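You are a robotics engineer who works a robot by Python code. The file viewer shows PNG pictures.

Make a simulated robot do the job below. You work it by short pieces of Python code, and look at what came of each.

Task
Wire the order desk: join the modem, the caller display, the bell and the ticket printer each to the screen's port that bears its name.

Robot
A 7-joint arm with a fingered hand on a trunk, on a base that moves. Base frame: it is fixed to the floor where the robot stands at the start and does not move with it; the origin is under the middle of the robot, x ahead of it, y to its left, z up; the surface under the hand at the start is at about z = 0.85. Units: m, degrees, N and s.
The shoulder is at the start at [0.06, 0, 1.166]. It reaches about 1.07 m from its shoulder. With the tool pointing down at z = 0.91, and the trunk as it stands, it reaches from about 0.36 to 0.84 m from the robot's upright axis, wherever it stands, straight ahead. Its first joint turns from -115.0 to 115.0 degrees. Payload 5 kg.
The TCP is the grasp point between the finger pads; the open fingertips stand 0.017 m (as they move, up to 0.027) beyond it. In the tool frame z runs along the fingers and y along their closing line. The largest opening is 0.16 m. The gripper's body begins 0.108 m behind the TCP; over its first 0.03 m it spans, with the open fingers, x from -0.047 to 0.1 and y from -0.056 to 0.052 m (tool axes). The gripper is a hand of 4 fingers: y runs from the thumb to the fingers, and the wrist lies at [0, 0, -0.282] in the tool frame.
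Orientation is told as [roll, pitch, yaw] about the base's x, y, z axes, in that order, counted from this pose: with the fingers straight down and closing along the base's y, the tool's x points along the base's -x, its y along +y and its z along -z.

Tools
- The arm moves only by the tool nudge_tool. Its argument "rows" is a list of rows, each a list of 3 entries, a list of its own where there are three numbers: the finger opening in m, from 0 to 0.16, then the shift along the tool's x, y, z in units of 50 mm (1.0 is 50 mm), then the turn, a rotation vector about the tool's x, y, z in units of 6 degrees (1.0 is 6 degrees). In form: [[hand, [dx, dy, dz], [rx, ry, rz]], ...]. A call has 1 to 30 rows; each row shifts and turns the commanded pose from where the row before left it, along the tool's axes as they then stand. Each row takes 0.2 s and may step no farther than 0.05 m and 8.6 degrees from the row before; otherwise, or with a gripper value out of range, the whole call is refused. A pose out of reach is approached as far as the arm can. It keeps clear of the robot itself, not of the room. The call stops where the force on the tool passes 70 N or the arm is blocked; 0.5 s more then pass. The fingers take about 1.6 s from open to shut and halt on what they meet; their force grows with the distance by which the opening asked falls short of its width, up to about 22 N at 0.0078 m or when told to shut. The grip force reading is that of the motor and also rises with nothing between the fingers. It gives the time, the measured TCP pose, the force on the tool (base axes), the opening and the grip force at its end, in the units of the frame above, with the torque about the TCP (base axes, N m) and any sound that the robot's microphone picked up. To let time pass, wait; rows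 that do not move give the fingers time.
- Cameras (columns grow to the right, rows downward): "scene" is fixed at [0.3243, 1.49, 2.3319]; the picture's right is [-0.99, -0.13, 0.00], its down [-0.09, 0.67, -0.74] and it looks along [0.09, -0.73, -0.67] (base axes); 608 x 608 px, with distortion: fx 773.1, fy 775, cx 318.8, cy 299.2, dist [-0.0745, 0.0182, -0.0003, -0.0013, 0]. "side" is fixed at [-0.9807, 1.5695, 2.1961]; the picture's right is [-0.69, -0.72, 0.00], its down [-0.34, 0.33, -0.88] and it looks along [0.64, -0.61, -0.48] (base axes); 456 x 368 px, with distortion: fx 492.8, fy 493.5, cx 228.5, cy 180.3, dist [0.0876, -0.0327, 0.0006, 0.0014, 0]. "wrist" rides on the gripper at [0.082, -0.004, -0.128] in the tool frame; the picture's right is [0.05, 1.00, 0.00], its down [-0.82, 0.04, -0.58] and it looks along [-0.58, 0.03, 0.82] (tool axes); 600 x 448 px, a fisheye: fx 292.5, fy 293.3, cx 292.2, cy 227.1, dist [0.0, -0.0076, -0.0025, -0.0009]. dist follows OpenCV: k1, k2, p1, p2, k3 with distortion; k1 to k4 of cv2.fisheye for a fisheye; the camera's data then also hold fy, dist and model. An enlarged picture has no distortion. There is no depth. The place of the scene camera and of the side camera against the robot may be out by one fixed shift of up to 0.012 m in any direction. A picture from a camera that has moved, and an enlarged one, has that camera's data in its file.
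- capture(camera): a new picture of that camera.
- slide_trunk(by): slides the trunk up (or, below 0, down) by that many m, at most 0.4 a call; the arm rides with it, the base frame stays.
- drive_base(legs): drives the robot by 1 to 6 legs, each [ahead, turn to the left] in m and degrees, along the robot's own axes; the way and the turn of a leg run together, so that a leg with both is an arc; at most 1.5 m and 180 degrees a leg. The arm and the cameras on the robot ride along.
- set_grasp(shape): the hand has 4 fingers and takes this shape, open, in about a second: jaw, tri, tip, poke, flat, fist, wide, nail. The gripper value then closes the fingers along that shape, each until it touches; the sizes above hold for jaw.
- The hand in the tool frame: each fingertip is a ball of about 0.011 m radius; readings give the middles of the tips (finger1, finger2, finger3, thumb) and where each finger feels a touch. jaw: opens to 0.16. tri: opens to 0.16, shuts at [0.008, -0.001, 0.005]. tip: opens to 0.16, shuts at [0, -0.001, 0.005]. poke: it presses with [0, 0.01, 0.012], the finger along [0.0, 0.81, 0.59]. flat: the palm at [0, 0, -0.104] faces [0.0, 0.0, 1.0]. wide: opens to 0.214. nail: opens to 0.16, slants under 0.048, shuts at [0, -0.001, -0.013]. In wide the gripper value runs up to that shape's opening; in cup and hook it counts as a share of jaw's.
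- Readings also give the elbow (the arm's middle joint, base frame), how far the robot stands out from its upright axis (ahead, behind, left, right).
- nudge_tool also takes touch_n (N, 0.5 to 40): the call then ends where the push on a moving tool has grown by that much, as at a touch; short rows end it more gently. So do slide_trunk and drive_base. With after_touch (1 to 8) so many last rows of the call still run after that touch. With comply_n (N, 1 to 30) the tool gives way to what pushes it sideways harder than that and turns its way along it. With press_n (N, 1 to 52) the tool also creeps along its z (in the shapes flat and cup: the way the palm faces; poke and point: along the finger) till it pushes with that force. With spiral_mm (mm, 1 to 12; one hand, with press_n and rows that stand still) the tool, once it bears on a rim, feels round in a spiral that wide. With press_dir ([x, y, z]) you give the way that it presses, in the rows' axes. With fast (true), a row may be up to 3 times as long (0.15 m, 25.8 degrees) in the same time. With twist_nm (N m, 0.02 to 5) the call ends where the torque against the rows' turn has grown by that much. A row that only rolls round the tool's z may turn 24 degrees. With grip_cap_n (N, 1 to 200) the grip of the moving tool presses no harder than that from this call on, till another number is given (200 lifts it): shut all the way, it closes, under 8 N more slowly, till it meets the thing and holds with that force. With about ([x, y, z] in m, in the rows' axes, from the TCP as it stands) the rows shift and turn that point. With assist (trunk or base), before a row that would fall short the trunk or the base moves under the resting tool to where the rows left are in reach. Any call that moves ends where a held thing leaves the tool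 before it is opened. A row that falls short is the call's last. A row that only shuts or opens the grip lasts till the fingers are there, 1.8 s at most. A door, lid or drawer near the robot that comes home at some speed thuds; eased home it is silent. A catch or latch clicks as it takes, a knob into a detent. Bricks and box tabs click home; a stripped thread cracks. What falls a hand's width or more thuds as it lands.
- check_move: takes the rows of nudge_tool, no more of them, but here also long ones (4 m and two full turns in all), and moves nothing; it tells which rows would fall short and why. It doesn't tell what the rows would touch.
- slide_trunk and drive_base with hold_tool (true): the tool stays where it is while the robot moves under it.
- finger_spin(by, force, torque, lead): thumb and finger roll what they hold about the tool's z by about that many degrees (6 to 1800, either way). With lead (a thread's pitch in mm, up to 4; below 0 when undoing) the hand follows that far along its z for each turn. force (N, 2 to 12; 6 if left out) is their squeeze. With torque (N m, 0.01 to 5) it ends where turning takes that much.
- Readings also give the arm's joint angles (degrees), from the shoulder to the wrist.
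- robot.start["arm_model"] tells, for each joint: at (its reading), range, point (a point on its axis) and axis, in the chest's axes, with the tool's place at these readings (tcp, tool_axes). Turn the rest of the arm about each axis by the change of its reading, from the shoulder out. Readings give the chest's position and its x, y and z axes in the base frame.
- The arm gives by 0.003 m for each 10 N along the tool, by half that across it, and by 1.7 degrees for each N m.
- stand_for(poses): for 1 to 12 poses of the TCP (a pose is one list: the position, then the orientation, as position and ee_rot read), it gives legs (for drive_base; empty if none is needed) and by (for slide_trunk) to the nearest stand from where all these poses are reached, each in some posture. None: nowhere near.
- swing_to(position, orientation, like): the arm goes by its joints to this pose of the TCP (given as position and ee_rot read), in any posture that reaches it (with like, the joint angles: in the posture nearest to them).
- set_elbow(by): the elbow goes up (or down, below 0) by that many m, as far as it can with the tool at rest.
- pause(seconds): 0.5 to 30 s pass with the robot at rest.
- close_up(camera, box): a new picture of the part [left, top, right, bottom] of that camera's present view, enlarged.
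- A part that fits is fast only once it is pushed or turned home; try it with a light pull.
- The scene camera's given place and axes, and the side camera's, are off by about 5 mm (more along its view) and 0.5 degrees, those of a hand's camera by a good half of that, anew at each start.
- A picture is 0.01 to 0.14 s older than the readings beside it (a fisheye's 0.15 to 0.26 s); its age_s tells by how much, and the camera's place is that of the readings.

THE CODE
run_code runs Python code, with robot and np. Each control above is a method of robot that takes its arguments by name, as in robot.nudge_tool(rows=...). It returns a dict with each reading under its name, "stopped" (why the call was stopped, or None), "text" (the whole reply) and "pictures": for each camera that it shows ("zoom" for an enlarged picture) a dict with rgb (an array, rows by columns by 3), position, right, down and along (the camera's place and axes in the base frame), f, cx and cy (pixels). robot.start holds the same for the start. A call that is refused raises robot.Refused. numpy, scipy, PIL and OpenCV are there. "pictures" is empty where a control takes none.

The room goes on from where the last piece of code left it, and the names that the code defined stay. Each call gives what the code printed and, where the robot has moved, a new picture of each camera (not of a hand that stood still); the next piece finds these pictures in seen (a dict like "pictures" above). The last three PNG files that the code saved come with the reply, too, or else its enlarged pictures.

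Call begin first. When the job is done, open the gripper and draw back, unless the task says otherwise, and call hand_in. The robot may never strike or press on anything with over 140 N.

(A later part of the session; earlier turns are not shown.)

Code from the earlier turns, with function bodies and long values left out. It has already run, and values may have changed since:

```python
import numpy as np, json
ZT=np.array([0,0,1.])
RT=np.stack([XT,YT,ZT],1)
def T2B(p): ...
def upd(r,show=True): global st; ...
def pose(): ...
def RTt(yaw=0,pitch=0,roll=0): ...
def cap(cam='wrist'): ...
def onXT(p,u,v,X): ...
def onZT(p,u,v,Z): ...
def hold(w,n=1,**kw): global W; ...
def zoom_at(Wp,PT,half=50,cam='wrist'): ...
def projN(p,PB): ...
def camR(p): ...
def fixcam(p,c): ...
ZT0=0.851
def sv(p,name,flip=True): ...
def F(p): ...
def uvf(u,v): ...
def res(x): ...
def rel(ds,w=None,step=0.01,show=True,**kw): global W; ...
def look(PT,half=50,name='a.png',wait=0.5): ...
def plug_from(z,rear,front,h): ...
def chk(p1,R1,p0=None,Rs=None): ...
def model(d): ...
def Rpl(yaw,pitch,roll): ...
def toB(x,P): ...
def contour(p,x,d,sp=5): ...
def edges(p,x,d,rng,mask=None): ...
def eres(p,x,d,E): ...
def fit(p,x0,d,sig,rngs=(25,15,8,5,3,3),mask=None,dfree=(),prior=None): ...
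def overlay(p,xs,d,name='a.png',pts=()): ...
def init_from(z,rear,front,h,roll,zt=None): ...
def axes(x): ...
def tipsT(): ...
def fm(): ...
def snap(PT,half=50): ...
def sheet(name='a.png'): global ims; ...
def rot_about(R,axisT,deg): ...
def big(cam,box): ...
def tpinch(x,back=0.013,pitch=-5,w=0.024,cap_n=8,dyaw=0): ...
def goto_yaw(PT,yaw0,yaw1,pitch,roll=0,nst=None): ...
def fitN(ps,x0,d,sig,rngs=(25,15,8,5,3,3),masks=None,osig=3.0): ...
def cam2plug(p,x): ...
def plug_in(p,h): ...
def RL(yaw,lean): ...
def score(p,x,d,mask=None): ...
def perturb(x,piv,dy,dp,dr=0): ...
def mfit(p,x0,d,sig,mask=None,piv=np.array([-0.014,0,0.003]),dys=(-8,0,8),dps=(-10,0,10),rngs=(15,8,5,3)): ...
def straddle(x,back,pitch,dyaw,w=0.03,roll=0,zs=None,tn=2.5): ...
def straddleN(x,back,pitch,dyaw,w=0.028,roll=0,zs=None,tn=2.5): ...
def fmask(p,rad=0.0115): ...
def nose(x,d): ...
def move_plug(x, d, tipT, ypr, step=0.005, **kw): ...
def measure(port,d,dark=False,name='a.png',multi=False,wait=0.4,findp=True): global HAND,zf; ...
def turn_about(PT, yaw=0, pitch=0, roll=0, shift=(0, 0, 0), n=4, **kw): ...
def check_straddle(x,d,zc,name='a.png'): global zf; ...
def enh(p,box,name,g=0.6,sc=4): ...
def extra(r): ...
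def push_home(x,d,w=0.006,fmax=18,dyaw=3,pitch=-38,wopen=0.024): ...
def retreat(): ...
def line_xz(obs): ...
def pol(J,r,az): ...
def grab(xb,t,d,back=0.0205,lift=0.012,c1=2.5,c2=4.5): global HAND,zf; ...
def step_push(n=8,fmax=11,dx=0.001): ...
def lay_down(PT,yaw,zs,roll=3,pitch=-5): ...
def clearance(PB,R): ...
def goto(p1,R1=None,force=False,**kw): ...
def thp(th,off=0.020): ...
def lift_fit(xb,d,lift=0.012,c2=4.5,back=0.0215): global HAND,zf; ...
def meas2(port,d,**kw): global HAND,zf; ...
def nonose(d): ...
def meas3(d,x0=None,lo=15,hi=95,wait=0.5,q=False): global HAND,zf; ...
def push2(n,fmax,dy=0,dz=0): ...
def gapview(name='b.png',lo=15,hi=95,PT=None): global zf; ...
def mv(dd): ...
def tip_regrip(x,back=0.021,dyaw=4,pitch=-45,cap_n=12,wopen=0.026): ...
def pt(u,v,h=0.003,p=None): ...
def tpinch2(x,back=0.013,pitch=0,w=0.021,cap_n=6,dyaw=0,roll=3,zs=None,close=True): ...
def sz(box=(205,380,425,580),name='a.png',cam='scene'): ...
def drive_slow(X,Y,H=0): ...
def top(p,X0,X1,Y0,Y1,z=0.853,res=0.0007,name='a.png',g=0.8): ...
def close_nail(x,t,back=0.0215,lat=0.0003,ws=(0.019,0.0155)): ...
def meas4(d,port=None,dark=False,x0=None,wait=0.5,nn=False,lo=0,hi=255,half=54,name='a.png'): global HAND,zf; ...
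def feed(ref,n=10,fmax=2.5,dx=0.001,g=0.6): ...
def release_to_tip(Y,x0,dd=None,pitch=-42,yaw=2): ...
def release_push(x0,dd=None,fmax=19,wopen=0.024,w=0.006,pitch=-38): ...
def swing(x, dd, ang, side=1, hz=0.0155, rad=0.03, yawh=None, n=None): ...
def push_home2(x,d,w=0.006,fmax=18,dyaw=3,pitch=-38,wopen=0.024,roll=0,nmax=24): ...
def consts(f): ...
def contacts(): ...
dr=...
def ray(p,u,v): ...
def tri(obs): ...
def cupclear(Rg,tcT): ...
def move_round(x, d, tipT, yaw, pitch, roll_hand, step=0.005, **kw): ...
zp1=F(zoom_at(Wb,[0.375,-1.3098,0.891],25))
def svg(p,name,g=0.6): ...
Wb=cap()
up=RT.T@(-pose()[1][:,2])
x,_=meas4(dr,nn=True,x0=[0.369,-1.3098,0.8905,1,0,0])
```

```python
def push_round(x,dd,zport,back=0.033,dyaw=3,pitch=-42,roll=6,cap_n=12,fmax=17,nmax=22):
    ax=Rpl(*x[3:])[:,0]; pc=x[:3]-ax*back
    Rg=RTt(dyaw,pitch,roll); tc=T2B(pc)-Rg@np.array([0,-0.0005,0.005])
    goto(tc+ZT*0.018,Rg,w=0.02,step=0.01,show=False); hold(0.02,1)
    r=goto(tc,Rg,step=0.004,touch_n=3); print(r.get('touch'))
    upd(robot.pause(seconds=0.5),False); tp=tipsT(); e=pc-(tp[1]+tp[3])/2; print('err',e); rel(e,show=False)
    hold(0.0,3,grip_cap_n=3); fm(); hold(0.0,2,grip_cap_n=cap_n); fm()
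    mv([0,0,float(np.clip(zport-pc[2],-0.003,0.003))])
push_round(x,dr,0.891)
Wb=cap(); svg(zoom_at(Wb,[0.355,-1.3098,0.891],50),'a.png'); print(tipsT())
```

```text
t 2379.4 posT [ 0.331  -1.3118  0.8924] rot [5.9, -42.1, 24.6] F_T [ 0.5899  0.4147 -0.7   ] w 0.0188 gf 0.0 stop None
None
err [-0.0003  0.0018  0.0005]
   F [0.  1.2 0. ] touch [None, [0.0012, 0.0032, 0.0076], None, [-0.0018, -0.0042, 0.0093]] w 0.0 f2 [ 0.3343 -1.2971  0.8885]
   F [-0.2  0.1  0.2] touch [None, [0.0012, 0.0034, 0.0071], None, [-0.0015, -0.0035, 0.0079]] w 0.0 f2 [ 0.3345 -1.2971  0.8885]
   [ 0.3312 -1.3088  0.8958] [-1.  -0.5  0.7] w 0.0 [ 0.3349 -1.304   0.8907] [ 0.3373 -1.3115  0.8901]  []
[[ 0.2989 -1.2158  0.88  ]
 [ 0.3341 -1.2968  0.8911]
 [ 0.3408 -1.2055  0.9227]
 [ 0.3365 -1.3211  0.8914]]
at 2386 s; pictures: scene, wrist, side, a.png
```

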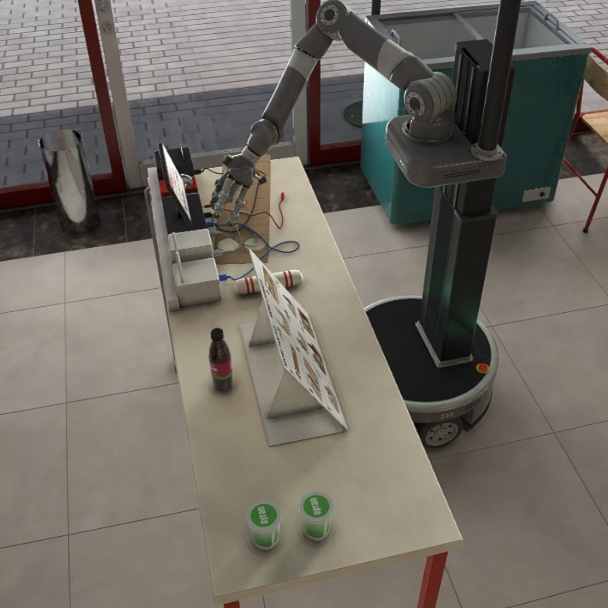

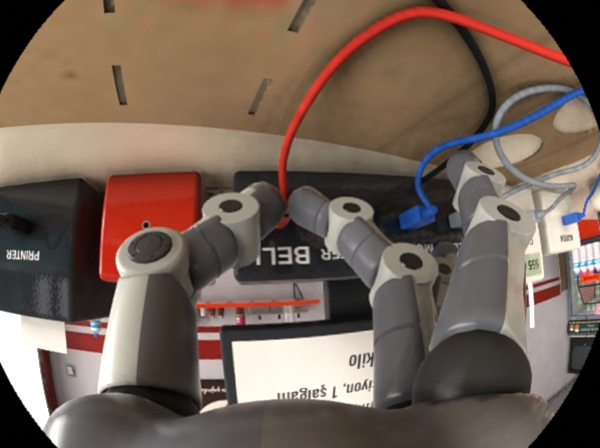

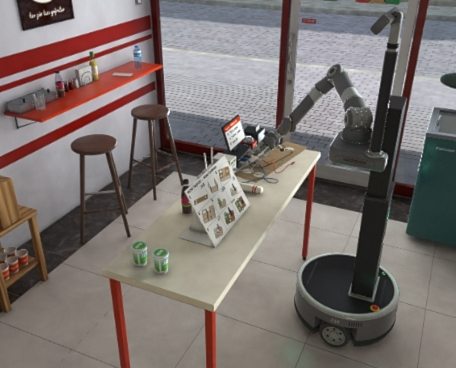

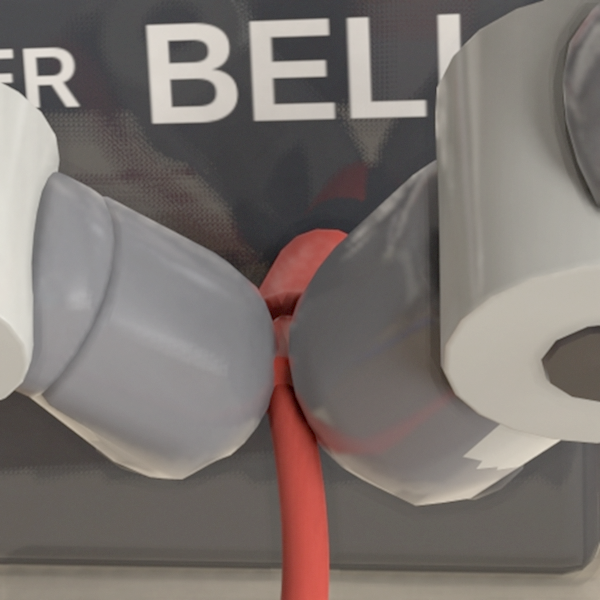

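```python
for i in range(24):
    f=mv([0.001,0,0])
    if f[0]<-16 or contacts()[2] is not None: break
Wb=cap(); svg(zoom_at(Wb,[0.36,-1.3098,0.891],50),'a.png'); print(tipsT())
```

```text
[ 0.3319 -1.3088  0.8942] [-2.5 -0.6 -0.1] w 0.0 [ 0.3345 -1.3051  0.8883] [ 0.338  -1.3107  0.8885]  []
   [ 0.3312 -1.3082  0.8968] [-4.6 -0.8 -0.5] w 0.0 [ 0.3342 -1.3045  0.8915] [ 0.3379 -1.311   0.8911]  []
   [ 0.3332 -1.3081  0.8944] [-3.2 -0.8 -0.3] w 0.0 [ 0.3369 -1.3044  0.8895] [ 0.3398 -1.3107  0.8895]  []
   [ 0.3339 -1.309   0.8954] [-2.5 -1.   0.7] w 0.0 [ 0.3375 -1.3057  0.8896] [ 0.3402 -1.3119  0.8909]  []
   [ 0.3345 -1.3089  0.8952] [-4.2 -0.7  0. ] w 0.0 [ 0.3377 -1.3042  0.889 ] [ 0.342  -1.3111  0.8905]  []
   [ 0.335  -1.3082  0.8952] [-6.5 -2.   0.1] w 0.0 [ 0.3387 -1.3046  0.8893] [ 0.3427 -1.3113  0.8904]  []
   [ 0.3358 -1.3082  0.8954] [-6.3 -0.8  0. ] w 0.0 [ 0.3392 -1.3042  0.8899] [ 0.3439 -1.3099  0.8889]  []
   [ 0.3359 -1.3089  0.8936] [-8.1 -1.   1.2] w 0.0 [ 0.3399 -1.305   0.8885] [ 0.3432 -1.3112  0.889 ]  []
   [ 0.3362 -1.3092  0.8934] [-8.7 -0.8  0.2] w 0.0 [ 0.3404 -1.3056  0.8878] [ 0.3436 -1.3124  0.8887]  []
   [ 0.3366 -1.3088  0.8948] [-10.7  -0.7   1.5] w 0.0 [ 0.3409 -1.3054  0.8891] [ 0.3447 -1.3125  0.8889]  []
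   [ 0.3368 -1.3087  0.8948] [-11.5  -1.    0.7] w 0.0 [ 0.3409 -1.3053  0.8889] [ 0.3451 -1.3118  0.8883]  []
   [ 0.3389 -1.3086  0.8956] [-13.7  -1.8   0.4] w 0.0 [ 0.343  -1.3046  0.8899] [ 0.3474 -1.3124  0.8895]  []
   [ 0.3389 -1.3086  0.8956] [-13.2  -1.9   1.1] w 0.0 [ 0.3421 -1.3053  0.8894] [ 0.3464 -1.3117  0.8901]  []
   [ 0.3407 -1.309   0.8945] [-10.9  -1.3   0.8] w 0.0 [ 0.3437 -1.3043  0.8889] [ 0.3479 -1.3127  0.8891]  ['heard: snap']
   [ 0.3415 -1.3086  0.8961] [-11.5  -1.7   1. ] w 0.0 [ 0.3456 -1.3043  0.8905] [ 0.3493 -1.3123  0.8903]  []
   [ 0.3417 -1.3088  0.8962] [-13.2  -2.2   2.1] w 0.0 [ 0.345  -1.3052  0.8913] [ 0.3497 -1.3122  0.8916]  []
   [ 0.3418 -1.3089  0.8963] [-14.4  -2.    2.1] w 0.0 [ 0.3456 -1.3053  0.8915] [ 0.3507 -1.3127  0.891 ]  []
   [ 0.3419 -1.3096  0.896 ] [-17.1  -2.1   0.2] w 0.0 [ 0.3456 -1.3057  0.8902] [ 0.3492 -1.313   0.8906]  []
[[ 0.3097 -1.2165  0.8804]
 [ 0.3448 -1.2976  0.8913]
 [ 0.3526 -1.206   0.9235]
 [ 0.3459 -1.3219  0.8924]]
at 2402 s; pictures: scene, wrist, side, a.png
```

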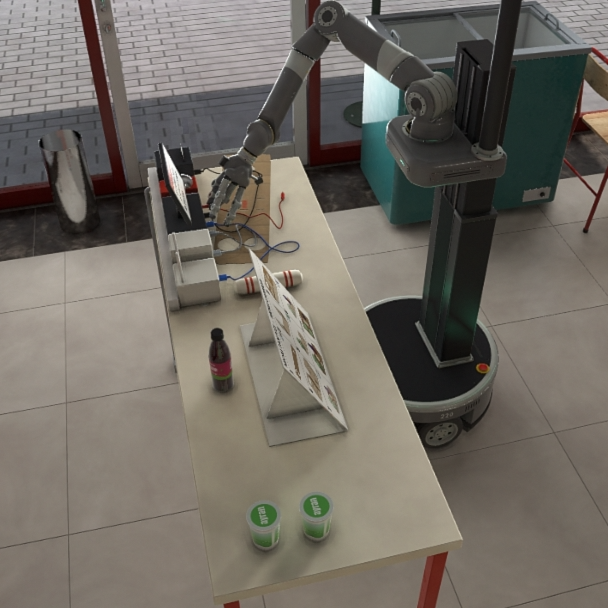

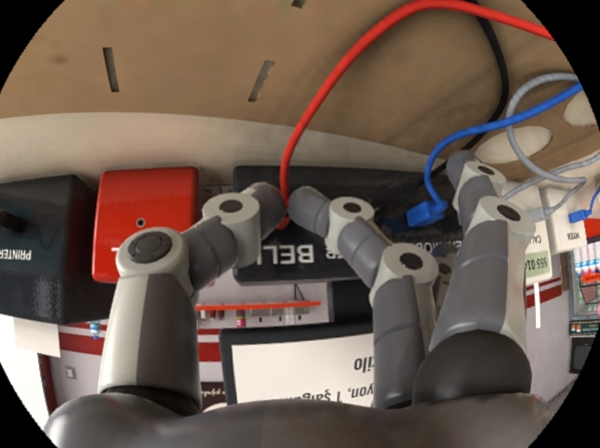

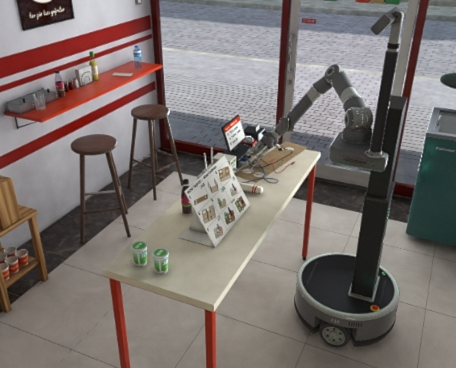

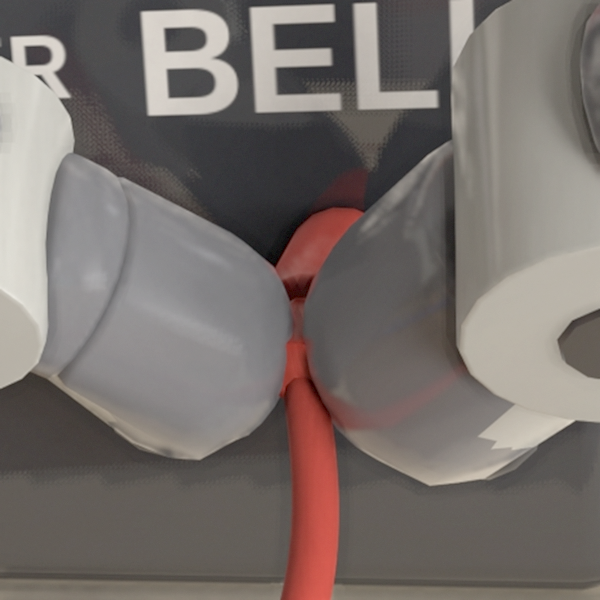

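```python
mv([-0.002,0,0]); mv([-0.002,0,0]); hold(0.018,2,grip_cap_n=200); rel([-0.003,0,0.035],step=0.005,show=False)
goto(T2B([0.325,-1.31,0.965]),RTt(2,-25,0),w=0.024,step=0.01,astep=4,show=False)
goto(T2B([0.333,-1.31,0.94]),RTt(2,-5,0),step=0.01,astep=4)
upd(robot.pause(seconds=0.5),False); Wb=cap(); svg(zoom_at(Wb,[0.368,-1.3098,0.891],55),'a.png')
z=sz((180,130,340,290),'c.png')
```

```text
[ 0.3417 -1.3095  0.8958] [-13.8  -1.4   1.4] w 0.0 [ 0.3452 -1.306   0.8906] [ 0.3501 -1.3126  0.8909]  []
   [ 0.3413 -1.3093  0.8946] [-9.2 -2.1  2.3] w 0.0 [ 0.3439 -1.306   0.8888] [ 0.348  -1.3129  0.8899]  []
t 2411.4 posT [ 0.3302 -1.3101  0.9401] rot [0.1, -4.8, 23.3] F_T [-0.1656 -0.1503 -0.2   ] w 0.0238 gf 0.1 stop None
at 2412 s; pictures: scene, wrist, side, a.png, c.png
```

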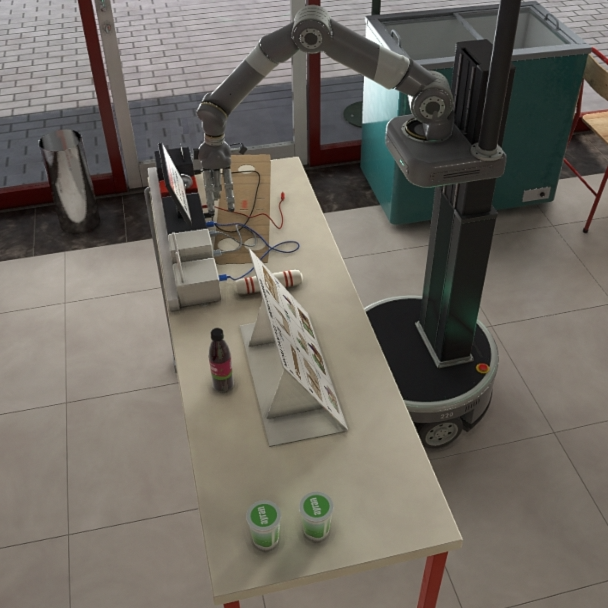

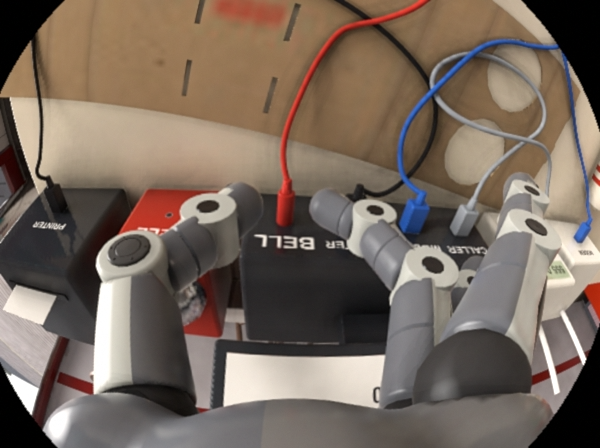

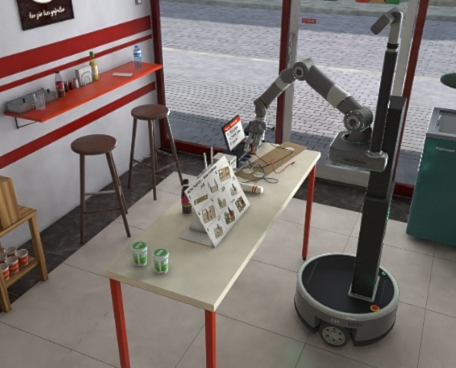

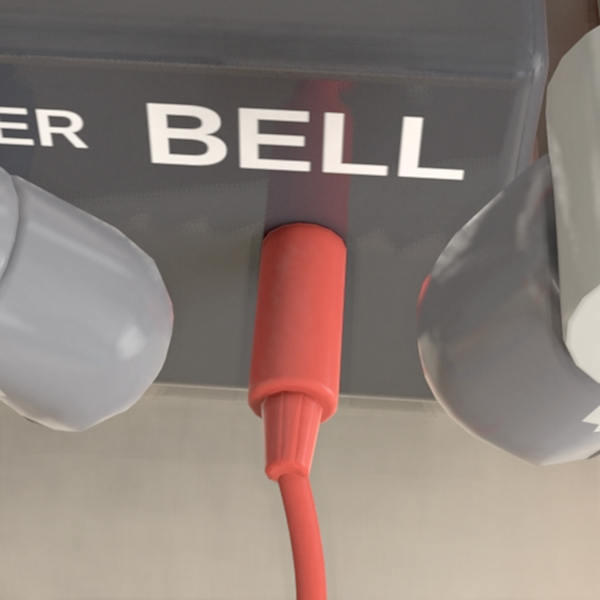

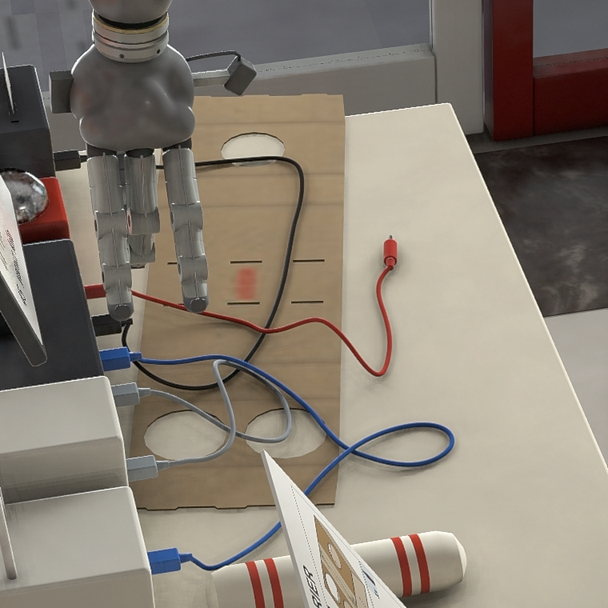

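```python
pa=onZT(z,391,250,ZT0+0.006); print(pa); pa=pa+[-0.012,-0.022,0]
goto(T2B([0.28,-1.32,1.0]),RTt(0,-5,0),step=0.02,show=False)
goto(T2B([0.15,-1.35,1.02]),RTt(-45,-8,4),step=0.03,show=False)
goto(T2B([0.11,-1.36,1.0]),RTt(-95,-8,4),step=0.03,show=False)
upd(robot.set_grasp(shape='nail'),False); W=0.16; hold(0.024,3)
goto(T2B([pa[0],pa[1],0.90]),RTt(-98,-8,4),step=0.025)
z=look([pa[0],pa[1],0.857],60,name='a.png'); zf=F(z)
```

```text
[ 0.1103 -1.3318  0.857 ]
t 2422.8 posT [ 0.0986 -1.3533  0.9003] rot [3.7, -7.9, -76.7] F_T [-0.0571  0.1294 -1.5   ] w 0.0232 gf 0.0 stop None
at 2423 s; pictures: scene, wrist, side, a.png
```

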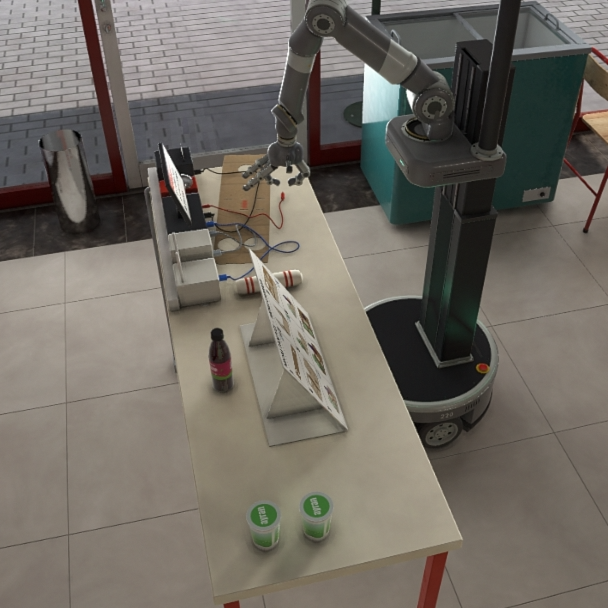

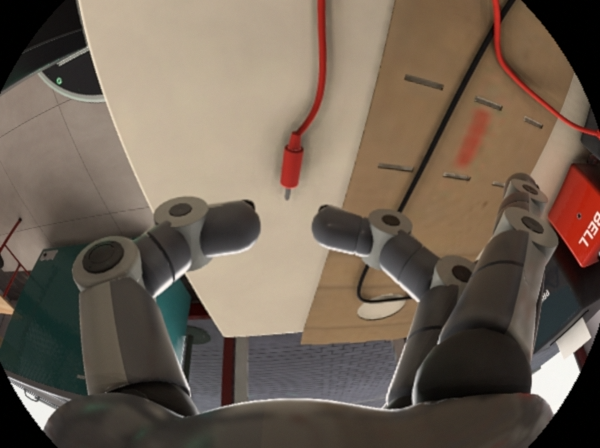

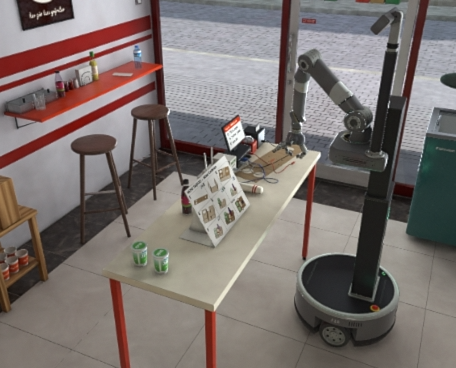

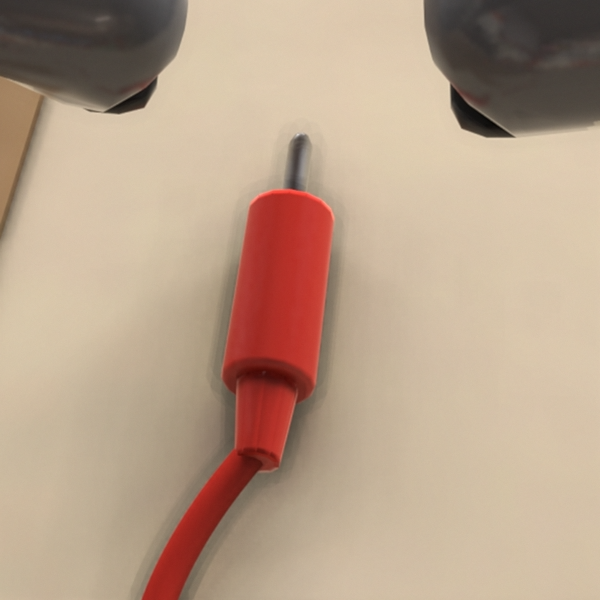

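```python
x0=init_from(zf,(272,358),(293,191),0.0118,0); print(x0)
xR,_=fit(zf,x0,dr,[.005,.005,.0003,8,2,1],rngs=(15,8,5,3,3),mask=fmask(zf))
straddleN(xR,0.018,-10,0,w=0.022,roll=5,tn=2)
xR,t=check_straddle(xR,dr,ZT0+0.0059,name='b.png')
if abs((t[1]+t[3])[2]/2-0.006)<0.003:
    close_nail(xR,t,back=0.018,ws=(0.016,0.012))
    x2=lift_fit(xR,dr,back=0.018)
```

```text
[   0.0997   -1.3669    0.8569 -100.72      0.        0.    ]
fit [ 0.1001 -1.3676  0.8569] [-101.3   -0.1    0.2] n 149 med 0.47 {}
t 2428.2 posT [ 0.1043 -1.3547  0.8506] rot [5.1, -9.7, -80.3] F_T [-0.1294 -0.0571  0.8   ] w 0.0222 gf 0.0 stop stopped in row 10: the force on the tool changed by as much as was asked; the commanded pose now lies on the row's line, as far along as the tool got
[None, None, None, [0.0076, -0.0252, -0.0021]]
fit [ 0.1007 -1.3675  0.8565] [-101.4   -0.7    2.8] n 199 med 0.36 {}
tips in plug yaw frame [-0.0159  0.0216  0.0067] [-0.0149 -0.0241  0.0057] mid [-0.0154 -0.0012  0.0062]
   F [-0.5 -0.7  3. ] touch [None, None, None, [0.008, -0.0245, -0.0026]] w 0.0219 f2 [ 0.1263 -1.3543  0.8633]
t 2433.6 posT [ 0.1057 -1.3523  0.8503] rot [5.1, -9.7, -80.5] F_T [-0.0249 -1.1702  0.5   ] w 0.0061 gf 2.7 stop None
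[[0.0324, 0.1135, 0.0026], [0.0014, 0.0057, -0.0083], None, [0.0011, -0.0069, -0.0087]]
t 2434.5 posT [ 0.1057 -1.3517  0.8619] rot [5.3, -9.7, -80.3] F_T [ 0.9476 -0.0458  0.    ] w 0.0051 gf 2.3 stop None
None 0.0001
  score 32.3 [ 0.0992 -1.3647  0.866 ] [-106.5    8.6    5.3]
  score 22.5 [ 0.0999 -1.366   0.8686] [-104.9    1.8    3.8]
  score 18.7 [ 0.1011 -1.3657  0.8727] [-100.1   -9.3    3.3]
[[-0.0564  0.111  -0.0137]
 [-0.0184  0.0095  0.0042]
 [ 0.001   0.1164  0.0058]
 [-0.0162 -0.0102  0.0068]] [   5.2   -9.7 -101.6]
at 2436 s; pictures: scene, wrist, side, b.png, a.png
```

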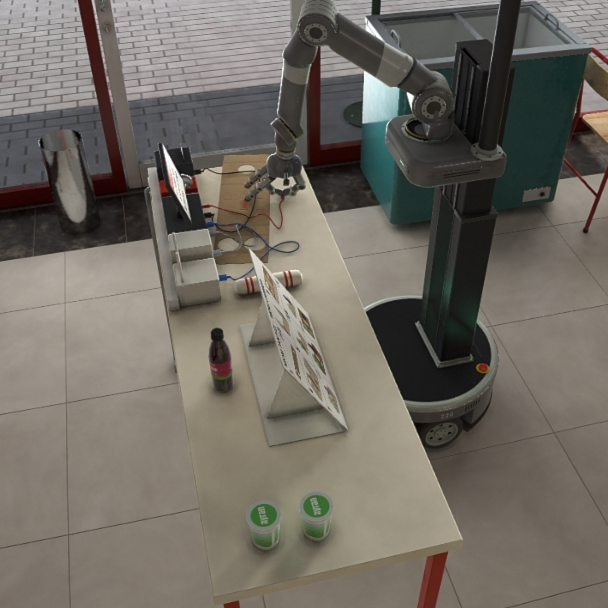

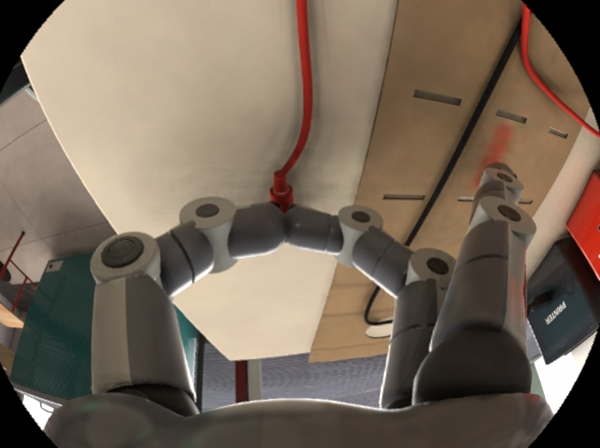

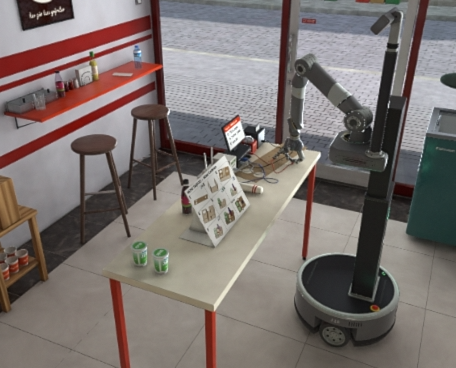

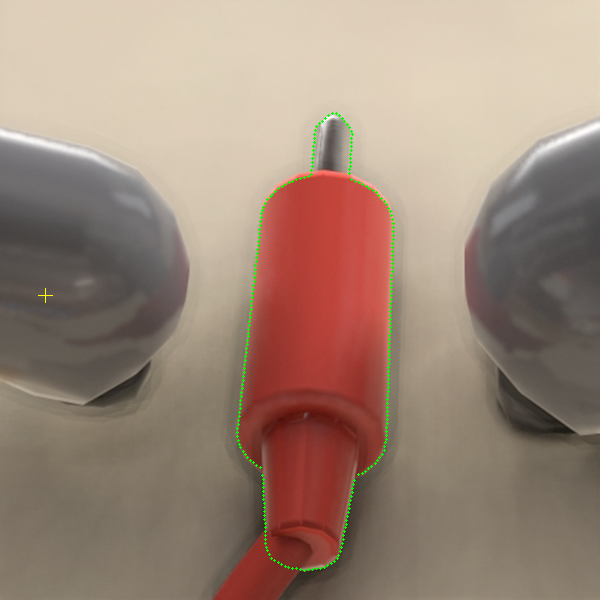

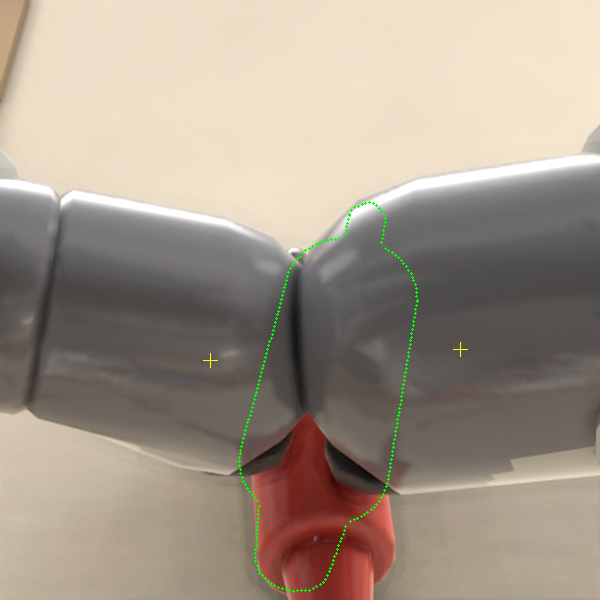

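```python
rel([0,0,0.015],show=False); hold(0.024,2,grip_cap_n=200)
goto(T2B([0.103,-1.352,0.885]),RTt(-101,-2,3),step=0.01,show=False)
z=look([0.101,-1.354,0.857],55); zf=F(z)
xR=mfit(zf,xR,dr,[.006,.006,.0003,8,2,1],mask=fmask(zf),dys=(-5,0,5),dps=(0,),rngs=(30,15,8,5,3)); overlay(zf,[xR],dr,'a.png')
```

```text
score 139.6 [ 0.1013 -1.3684  0.8566] [-94.5  -0.2   2.8]
  score 139.3 [ 0.1013 -1.3684  0.8567] [-94.4  -0.4   2.7]
  score 138.4 [ 0.1013 -1.3685  0.8566] [-94.5  -0.2   2.8]
at 2439 s; pictures: scene, wrist, side, a.png
```

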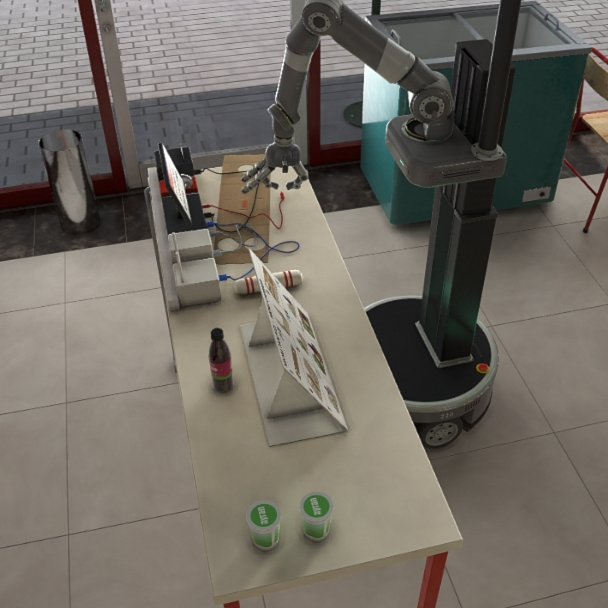

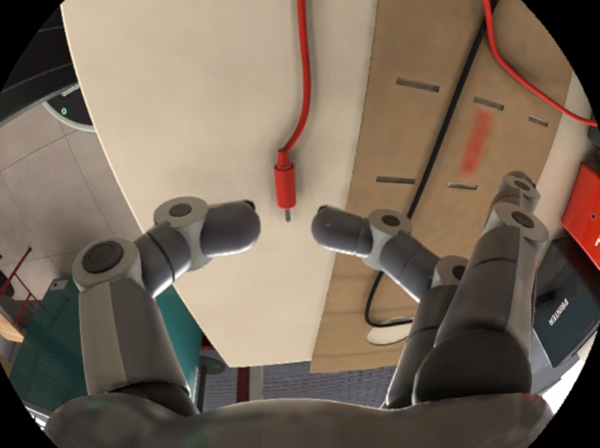

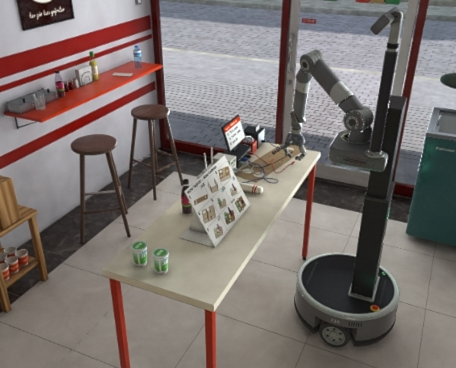

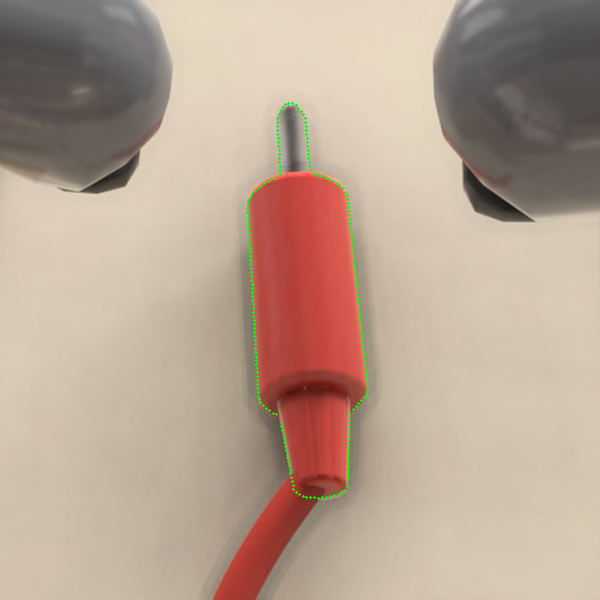

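```python
straddleN(xR,0.016,-2,0,w=0.021,roll=4,tn=2)
xR,t=check_straddle(xR,dr,ZT0+0.0059,name='b.png')
close_nail(xR,t,back=0.016,ws=(0.016,0.012))
f=fm()
for i in range(3):
    if f[2]<2.2: f=mv([0,0,-0.0005])
hold(0.0,2,grip_cap_n=4); f=fm()
x2=lift_fit(xR,dr,back=0.016,c2=4)
```

```text
t 2444.4 posT [ 0.1043 -1.351   0.8501] rot [4.0, -1.9, -73.3] F_T [-0.1294 -0.0571  1.6   ] w 0.0206 gf 0.1 stop stopped in row 11: the force on the tool changed by as much as was asked; the commanded pose now lies on the row's line, as far along as the tool got
[None, None, None, [-0.0002, -0.0239, -0.0022]]
fit [ 0.1036 -1.3687  0.8571] [-94.6  -1.5   5. ] n 211 med 0.6 {}
tips in plug yaw frame [-0.0182  0.0206  0.0054] [-0.018  -0.0247  0.0054] mid [-0.0181 -0.0021  0.0054]
   F [ 0.1 -0.3  3.1] touch [None, None, None, [-0.0003, -0.024, -0.001]] w 0.0207 f2 [ 0.1276 -1.3542  0.8624]
t 2450.2 posT [ 0.1056 -1.3547  0.85  ] rot [3.7, -1.9, -73.4] F_T [-0.5289  0.8487  1.6   ] w 0.0071 gf 2.3 stop None
[None, [0.0, 0.005, -0.0086], None, [0.0002, -0.0105, -0.0062]]
   F [-0.4 -0.4  1.4] touch [None, [-0.0005, 0.005, -0.0087], None, [0.0002, -0.0108, -0.006]] w 0.007 f2 [ 0.1174 -1.3552  0.8627]
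   [ 0.1056 -1.3547  0.8499] [-0.1 -0.7  2.7] w 0.0071 [ 0.1098 -1.3546  0.8594] [ 0.0932 -1.3531  0.8536]  []
   F [ 0.8 -0.1  3.4] touch [[0.0306, 0.1089, 0.0053], [-0.0006, 0.0053, -0.0086], None, [0.0004, -0.0079, -0.0076]] w 0.0062 f2 [ 0.1188 -1.354   0.8632]
t 2454.4 posT [ 0.1065 -1.3549  0.8603] rot [4.0, -1.8, -73.3] F_T [-0.3577  0.4605 -0.1   ] w 0.0065 gf 3.7 stop None
[None, [-0.0003, 0.0052, -0.0092], None, [0.0001, -0.0056, -0.0103]] 0.0065
  score 91.6 [ 0.1035 -1.3705  0.8661] [-93.7   2.7   5.9]
  score 90.8 [ 0.1035 -1.3704  0.8663] [-93.7   2.8   7.3]
  score 89.7 [ 0.1035 -1.3695  0.8673] [-93.9   0.5  -7.8]
[[-0.045   0.1081 -0.0119]
 [-0.0165  0.0145  0.005 ]
 [ 0.0155  0.107  -0.0061]
 [-0.0169 -0.0136  0.008 ]] [  4.   -1.9 -94.5]
at 2455 s; pictures: scene, wrist, side, b.png, a.png
```

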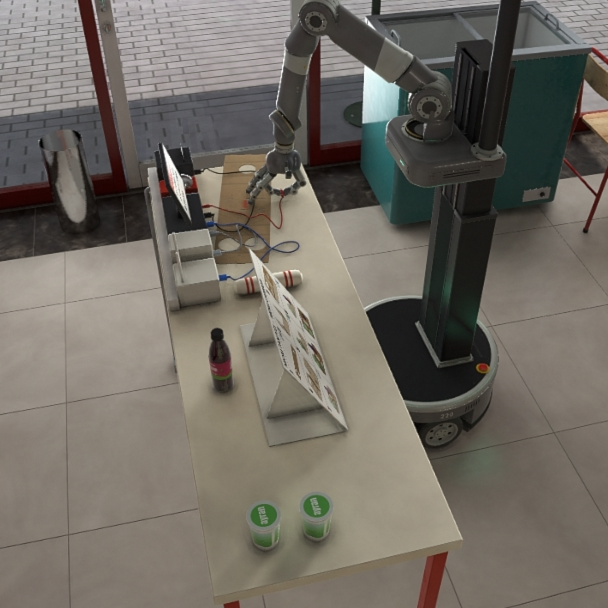

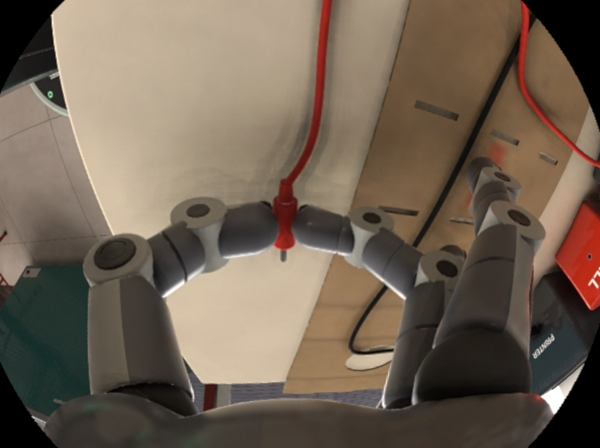

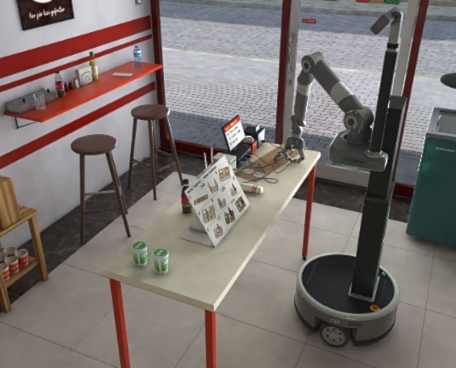

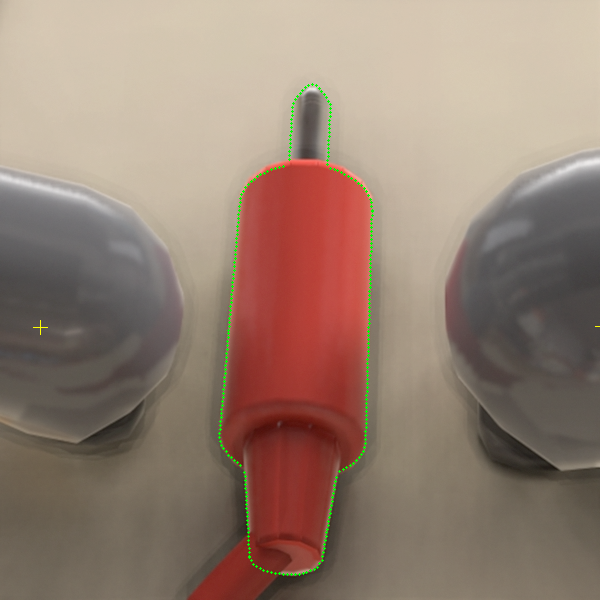

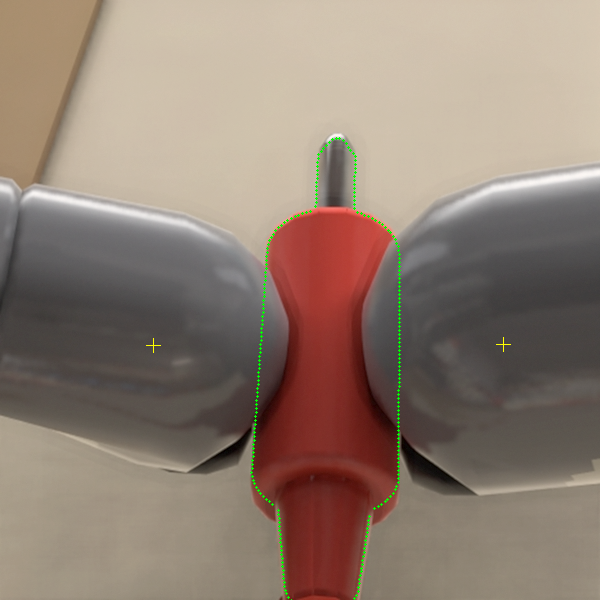

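```python
goto(T2B([0.115,-1.37,0.93]),RTt(-80,-2,4),step=0.01,astep=4,show=False)
goto(T2B([0.19,-1.41,0.98]),RTt(-35,-2,6),step=0.01,astep=4,show=False)
goto(T2B([0.29,-1.40,0.96]),RTt(1,-3,24),step=0.01,astep=4)
x,_=meas4(dr,name='b.png')
move_round(x,dr,[0.356,-1.401,0.918],1,0,28,step=0.008,touch_n=3)
x,_=meas4(dr,name='a.png'); z1=zf
z=sz((170,130,310,270),'c.png'); print(tipsT())
```

```text
t 2463.3 posT [ 0.2899 -1.4004  0.9598] rot [24.0, -3.3, 22.4] F_T [ 0.2853 -0.647  -1.    ] w 0.0065 gf 3.7 stop None
plug [ 0.3056 -1.4054  0.9676] [ 0.8 -5.3 26.8] nose [ 0.3188 -1.4052  0.9688] f3 0.3253 hand [24.  -3.3  1.2] pads [-15.8   3.2 -15.9   6.6]
t 2466.5 posT [ 0.3273 -1.3973  0.913 ] rot [28.0, 2.1, 22.7] F_T [ 0.0209 -0.2226 -0.3   ] w 0.0064 gf 3.7 stop None
plug [ 0.3429 -1.3995  0.9179] [ 2.1  2.1 32.9] nose [ 0.3562 -1.399   0.9174] f3 0.3663 hand [28.   1.9  1.5] pads [-15.6   4.7 -15.8   9.2]
[[ 0.2963 -1.3058  0.9637]
 [ 0.3274 -1.3919  0.9294]
 [ 0.3568 -1.304   0.9626]
 [ 0.3277 -1.4177  0.918 ]]
at 2467 s; pictures: scene, wrist, side, b.png, a.png, c.png
```

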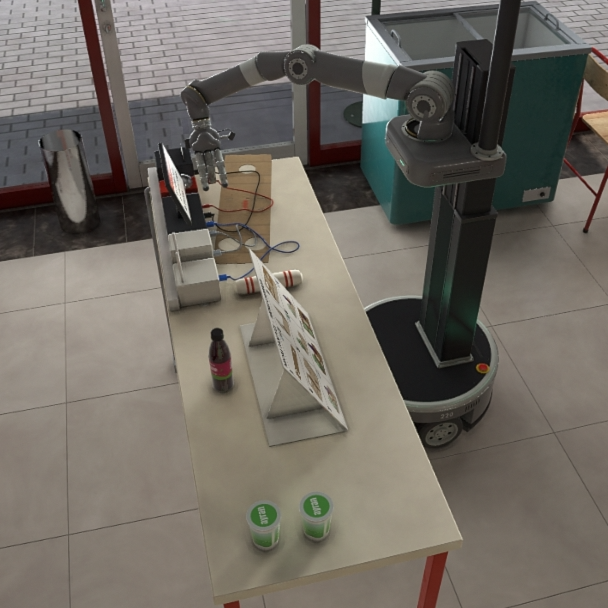

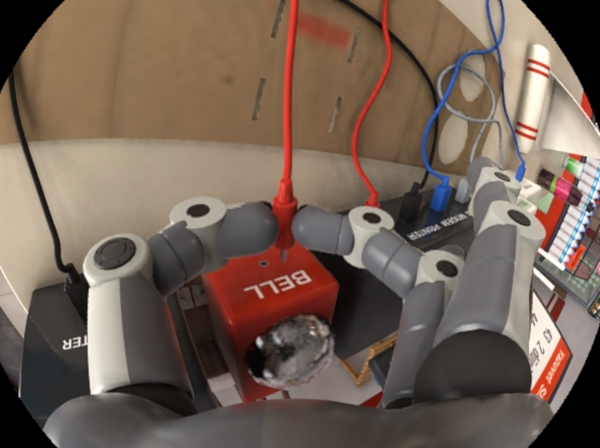

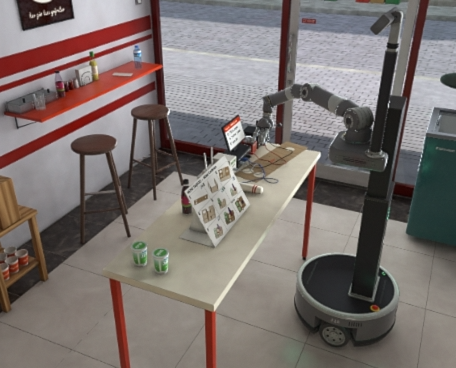

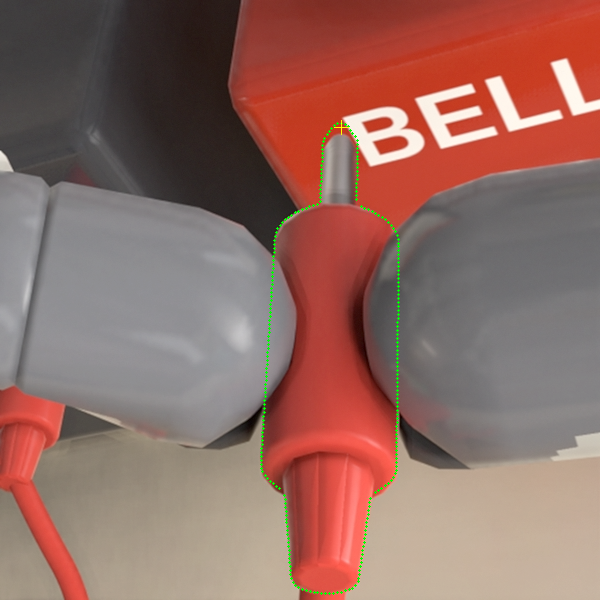

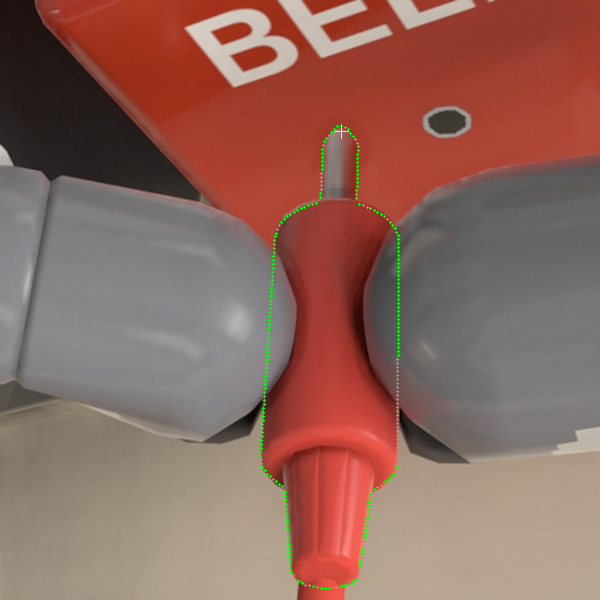

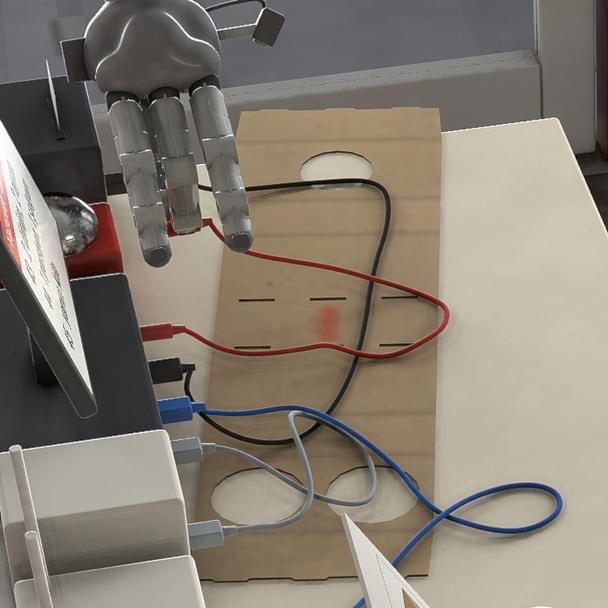

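```python
P=onXT(z1,*uvf(447,121),0.378); print(P)
xx=x.copy(); xx[4]=1.0
move_round(xx,dr,[0.360,P[1],0.891],1.5,-3,31,step=0.004,touch_n=3); print(contacts())
x,_=meas4(dr,name='c.png')
Wb=cap(); zp1=F(zoom_at(Wb,[0.374,P[1],0.892],40)); svg(zp1,'a.png',0.8); print(tipsT(),np.round(599-projN(zp1,T2B(nose(x,dr))),1))
z=sz((180,140,260,220),'b.png')
```

```text
[ 0.378  -1.3988  0.8908]
Traceback (most recent call last):
  File "code290", line 3, in <module>
    move_round(xx,dr,[0.360,P[1],0.891],1.5,-3,31,step=0.004,touch_n=3); print(contacts())
    ~~~~~~~~~~^^^^^^^^^^^^^^^^^^^^^^^^^^^^^^^^^^^^^^^^^^^^^^^^^^^^^^^^^
  File "code275", line 9, in move_round
    return move_plug(x,d,tipT,(yaw,pitch,best[1]),step=step,**kw)
  File "code56", line 9, in move_plug
    return goto(p1,dR@R,step=step,astep=3,**kw)
  File "code86", line 14, in goto
    if c<0.002 and not force: raise RuntimeError('clearance %.4f'%c)
                              ^^^^^^^^^^^^^^^^^^^^^^^^^^^^^^^^^^^^^^
RuntimeError: clearance -0.0026
at 2467 s; pictures: none, as the robot has not moved
```

```python
move_round(xx,dr,[0.360,P[1],0.891],1.5,-3,31,step=0.004,touch_n=3,force=True); print(contacts())
x,_=meas4(dr,name='c.png')
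Wb=cap(); zp1=F(zoom_at(Wb,[0.374,P[1],0.892],40)); svg(zp1,'a.png',0.8); print(tipsT(),np.round(599-projN(zp1,T2B(nose(x,dr))),1))
z=sz((180,140,260,220),'b.png')
```

```text
t 2469.0 posT [ 0.3317 -1.3964  0.8845] rot [31.3, -1.9, 22.5] F_T [ 0.5232 -0.3102 -0.5   ] w 0.0064 gf 4.2 stop None
[None, array([ 0.3317, -1.3963,  0.8952]), None, array([ 0.3313, -1.4058,  0.8884])]
plug [ 0.3472 -1.3988  0.8902] [ 2.2 -1.6 37.1] nose [ 0.3605 -1.3983  0.8906] f3 0.368 hand [31.3 -1.9  1.2] pads [-15.5   4.7 -15.9   9.7]
[[ 0.2981 -1.3077  0.9388]
 [ 0.3311 -1.3918  0.9016]
 [ 0.3585 -1.3062  0.9418]
 [ 0.332  -1.4169  0.8887]] [314.6 448.2]
at 2469 s; pictures: scene, wrist, side, c.png, a.png, b.png
```

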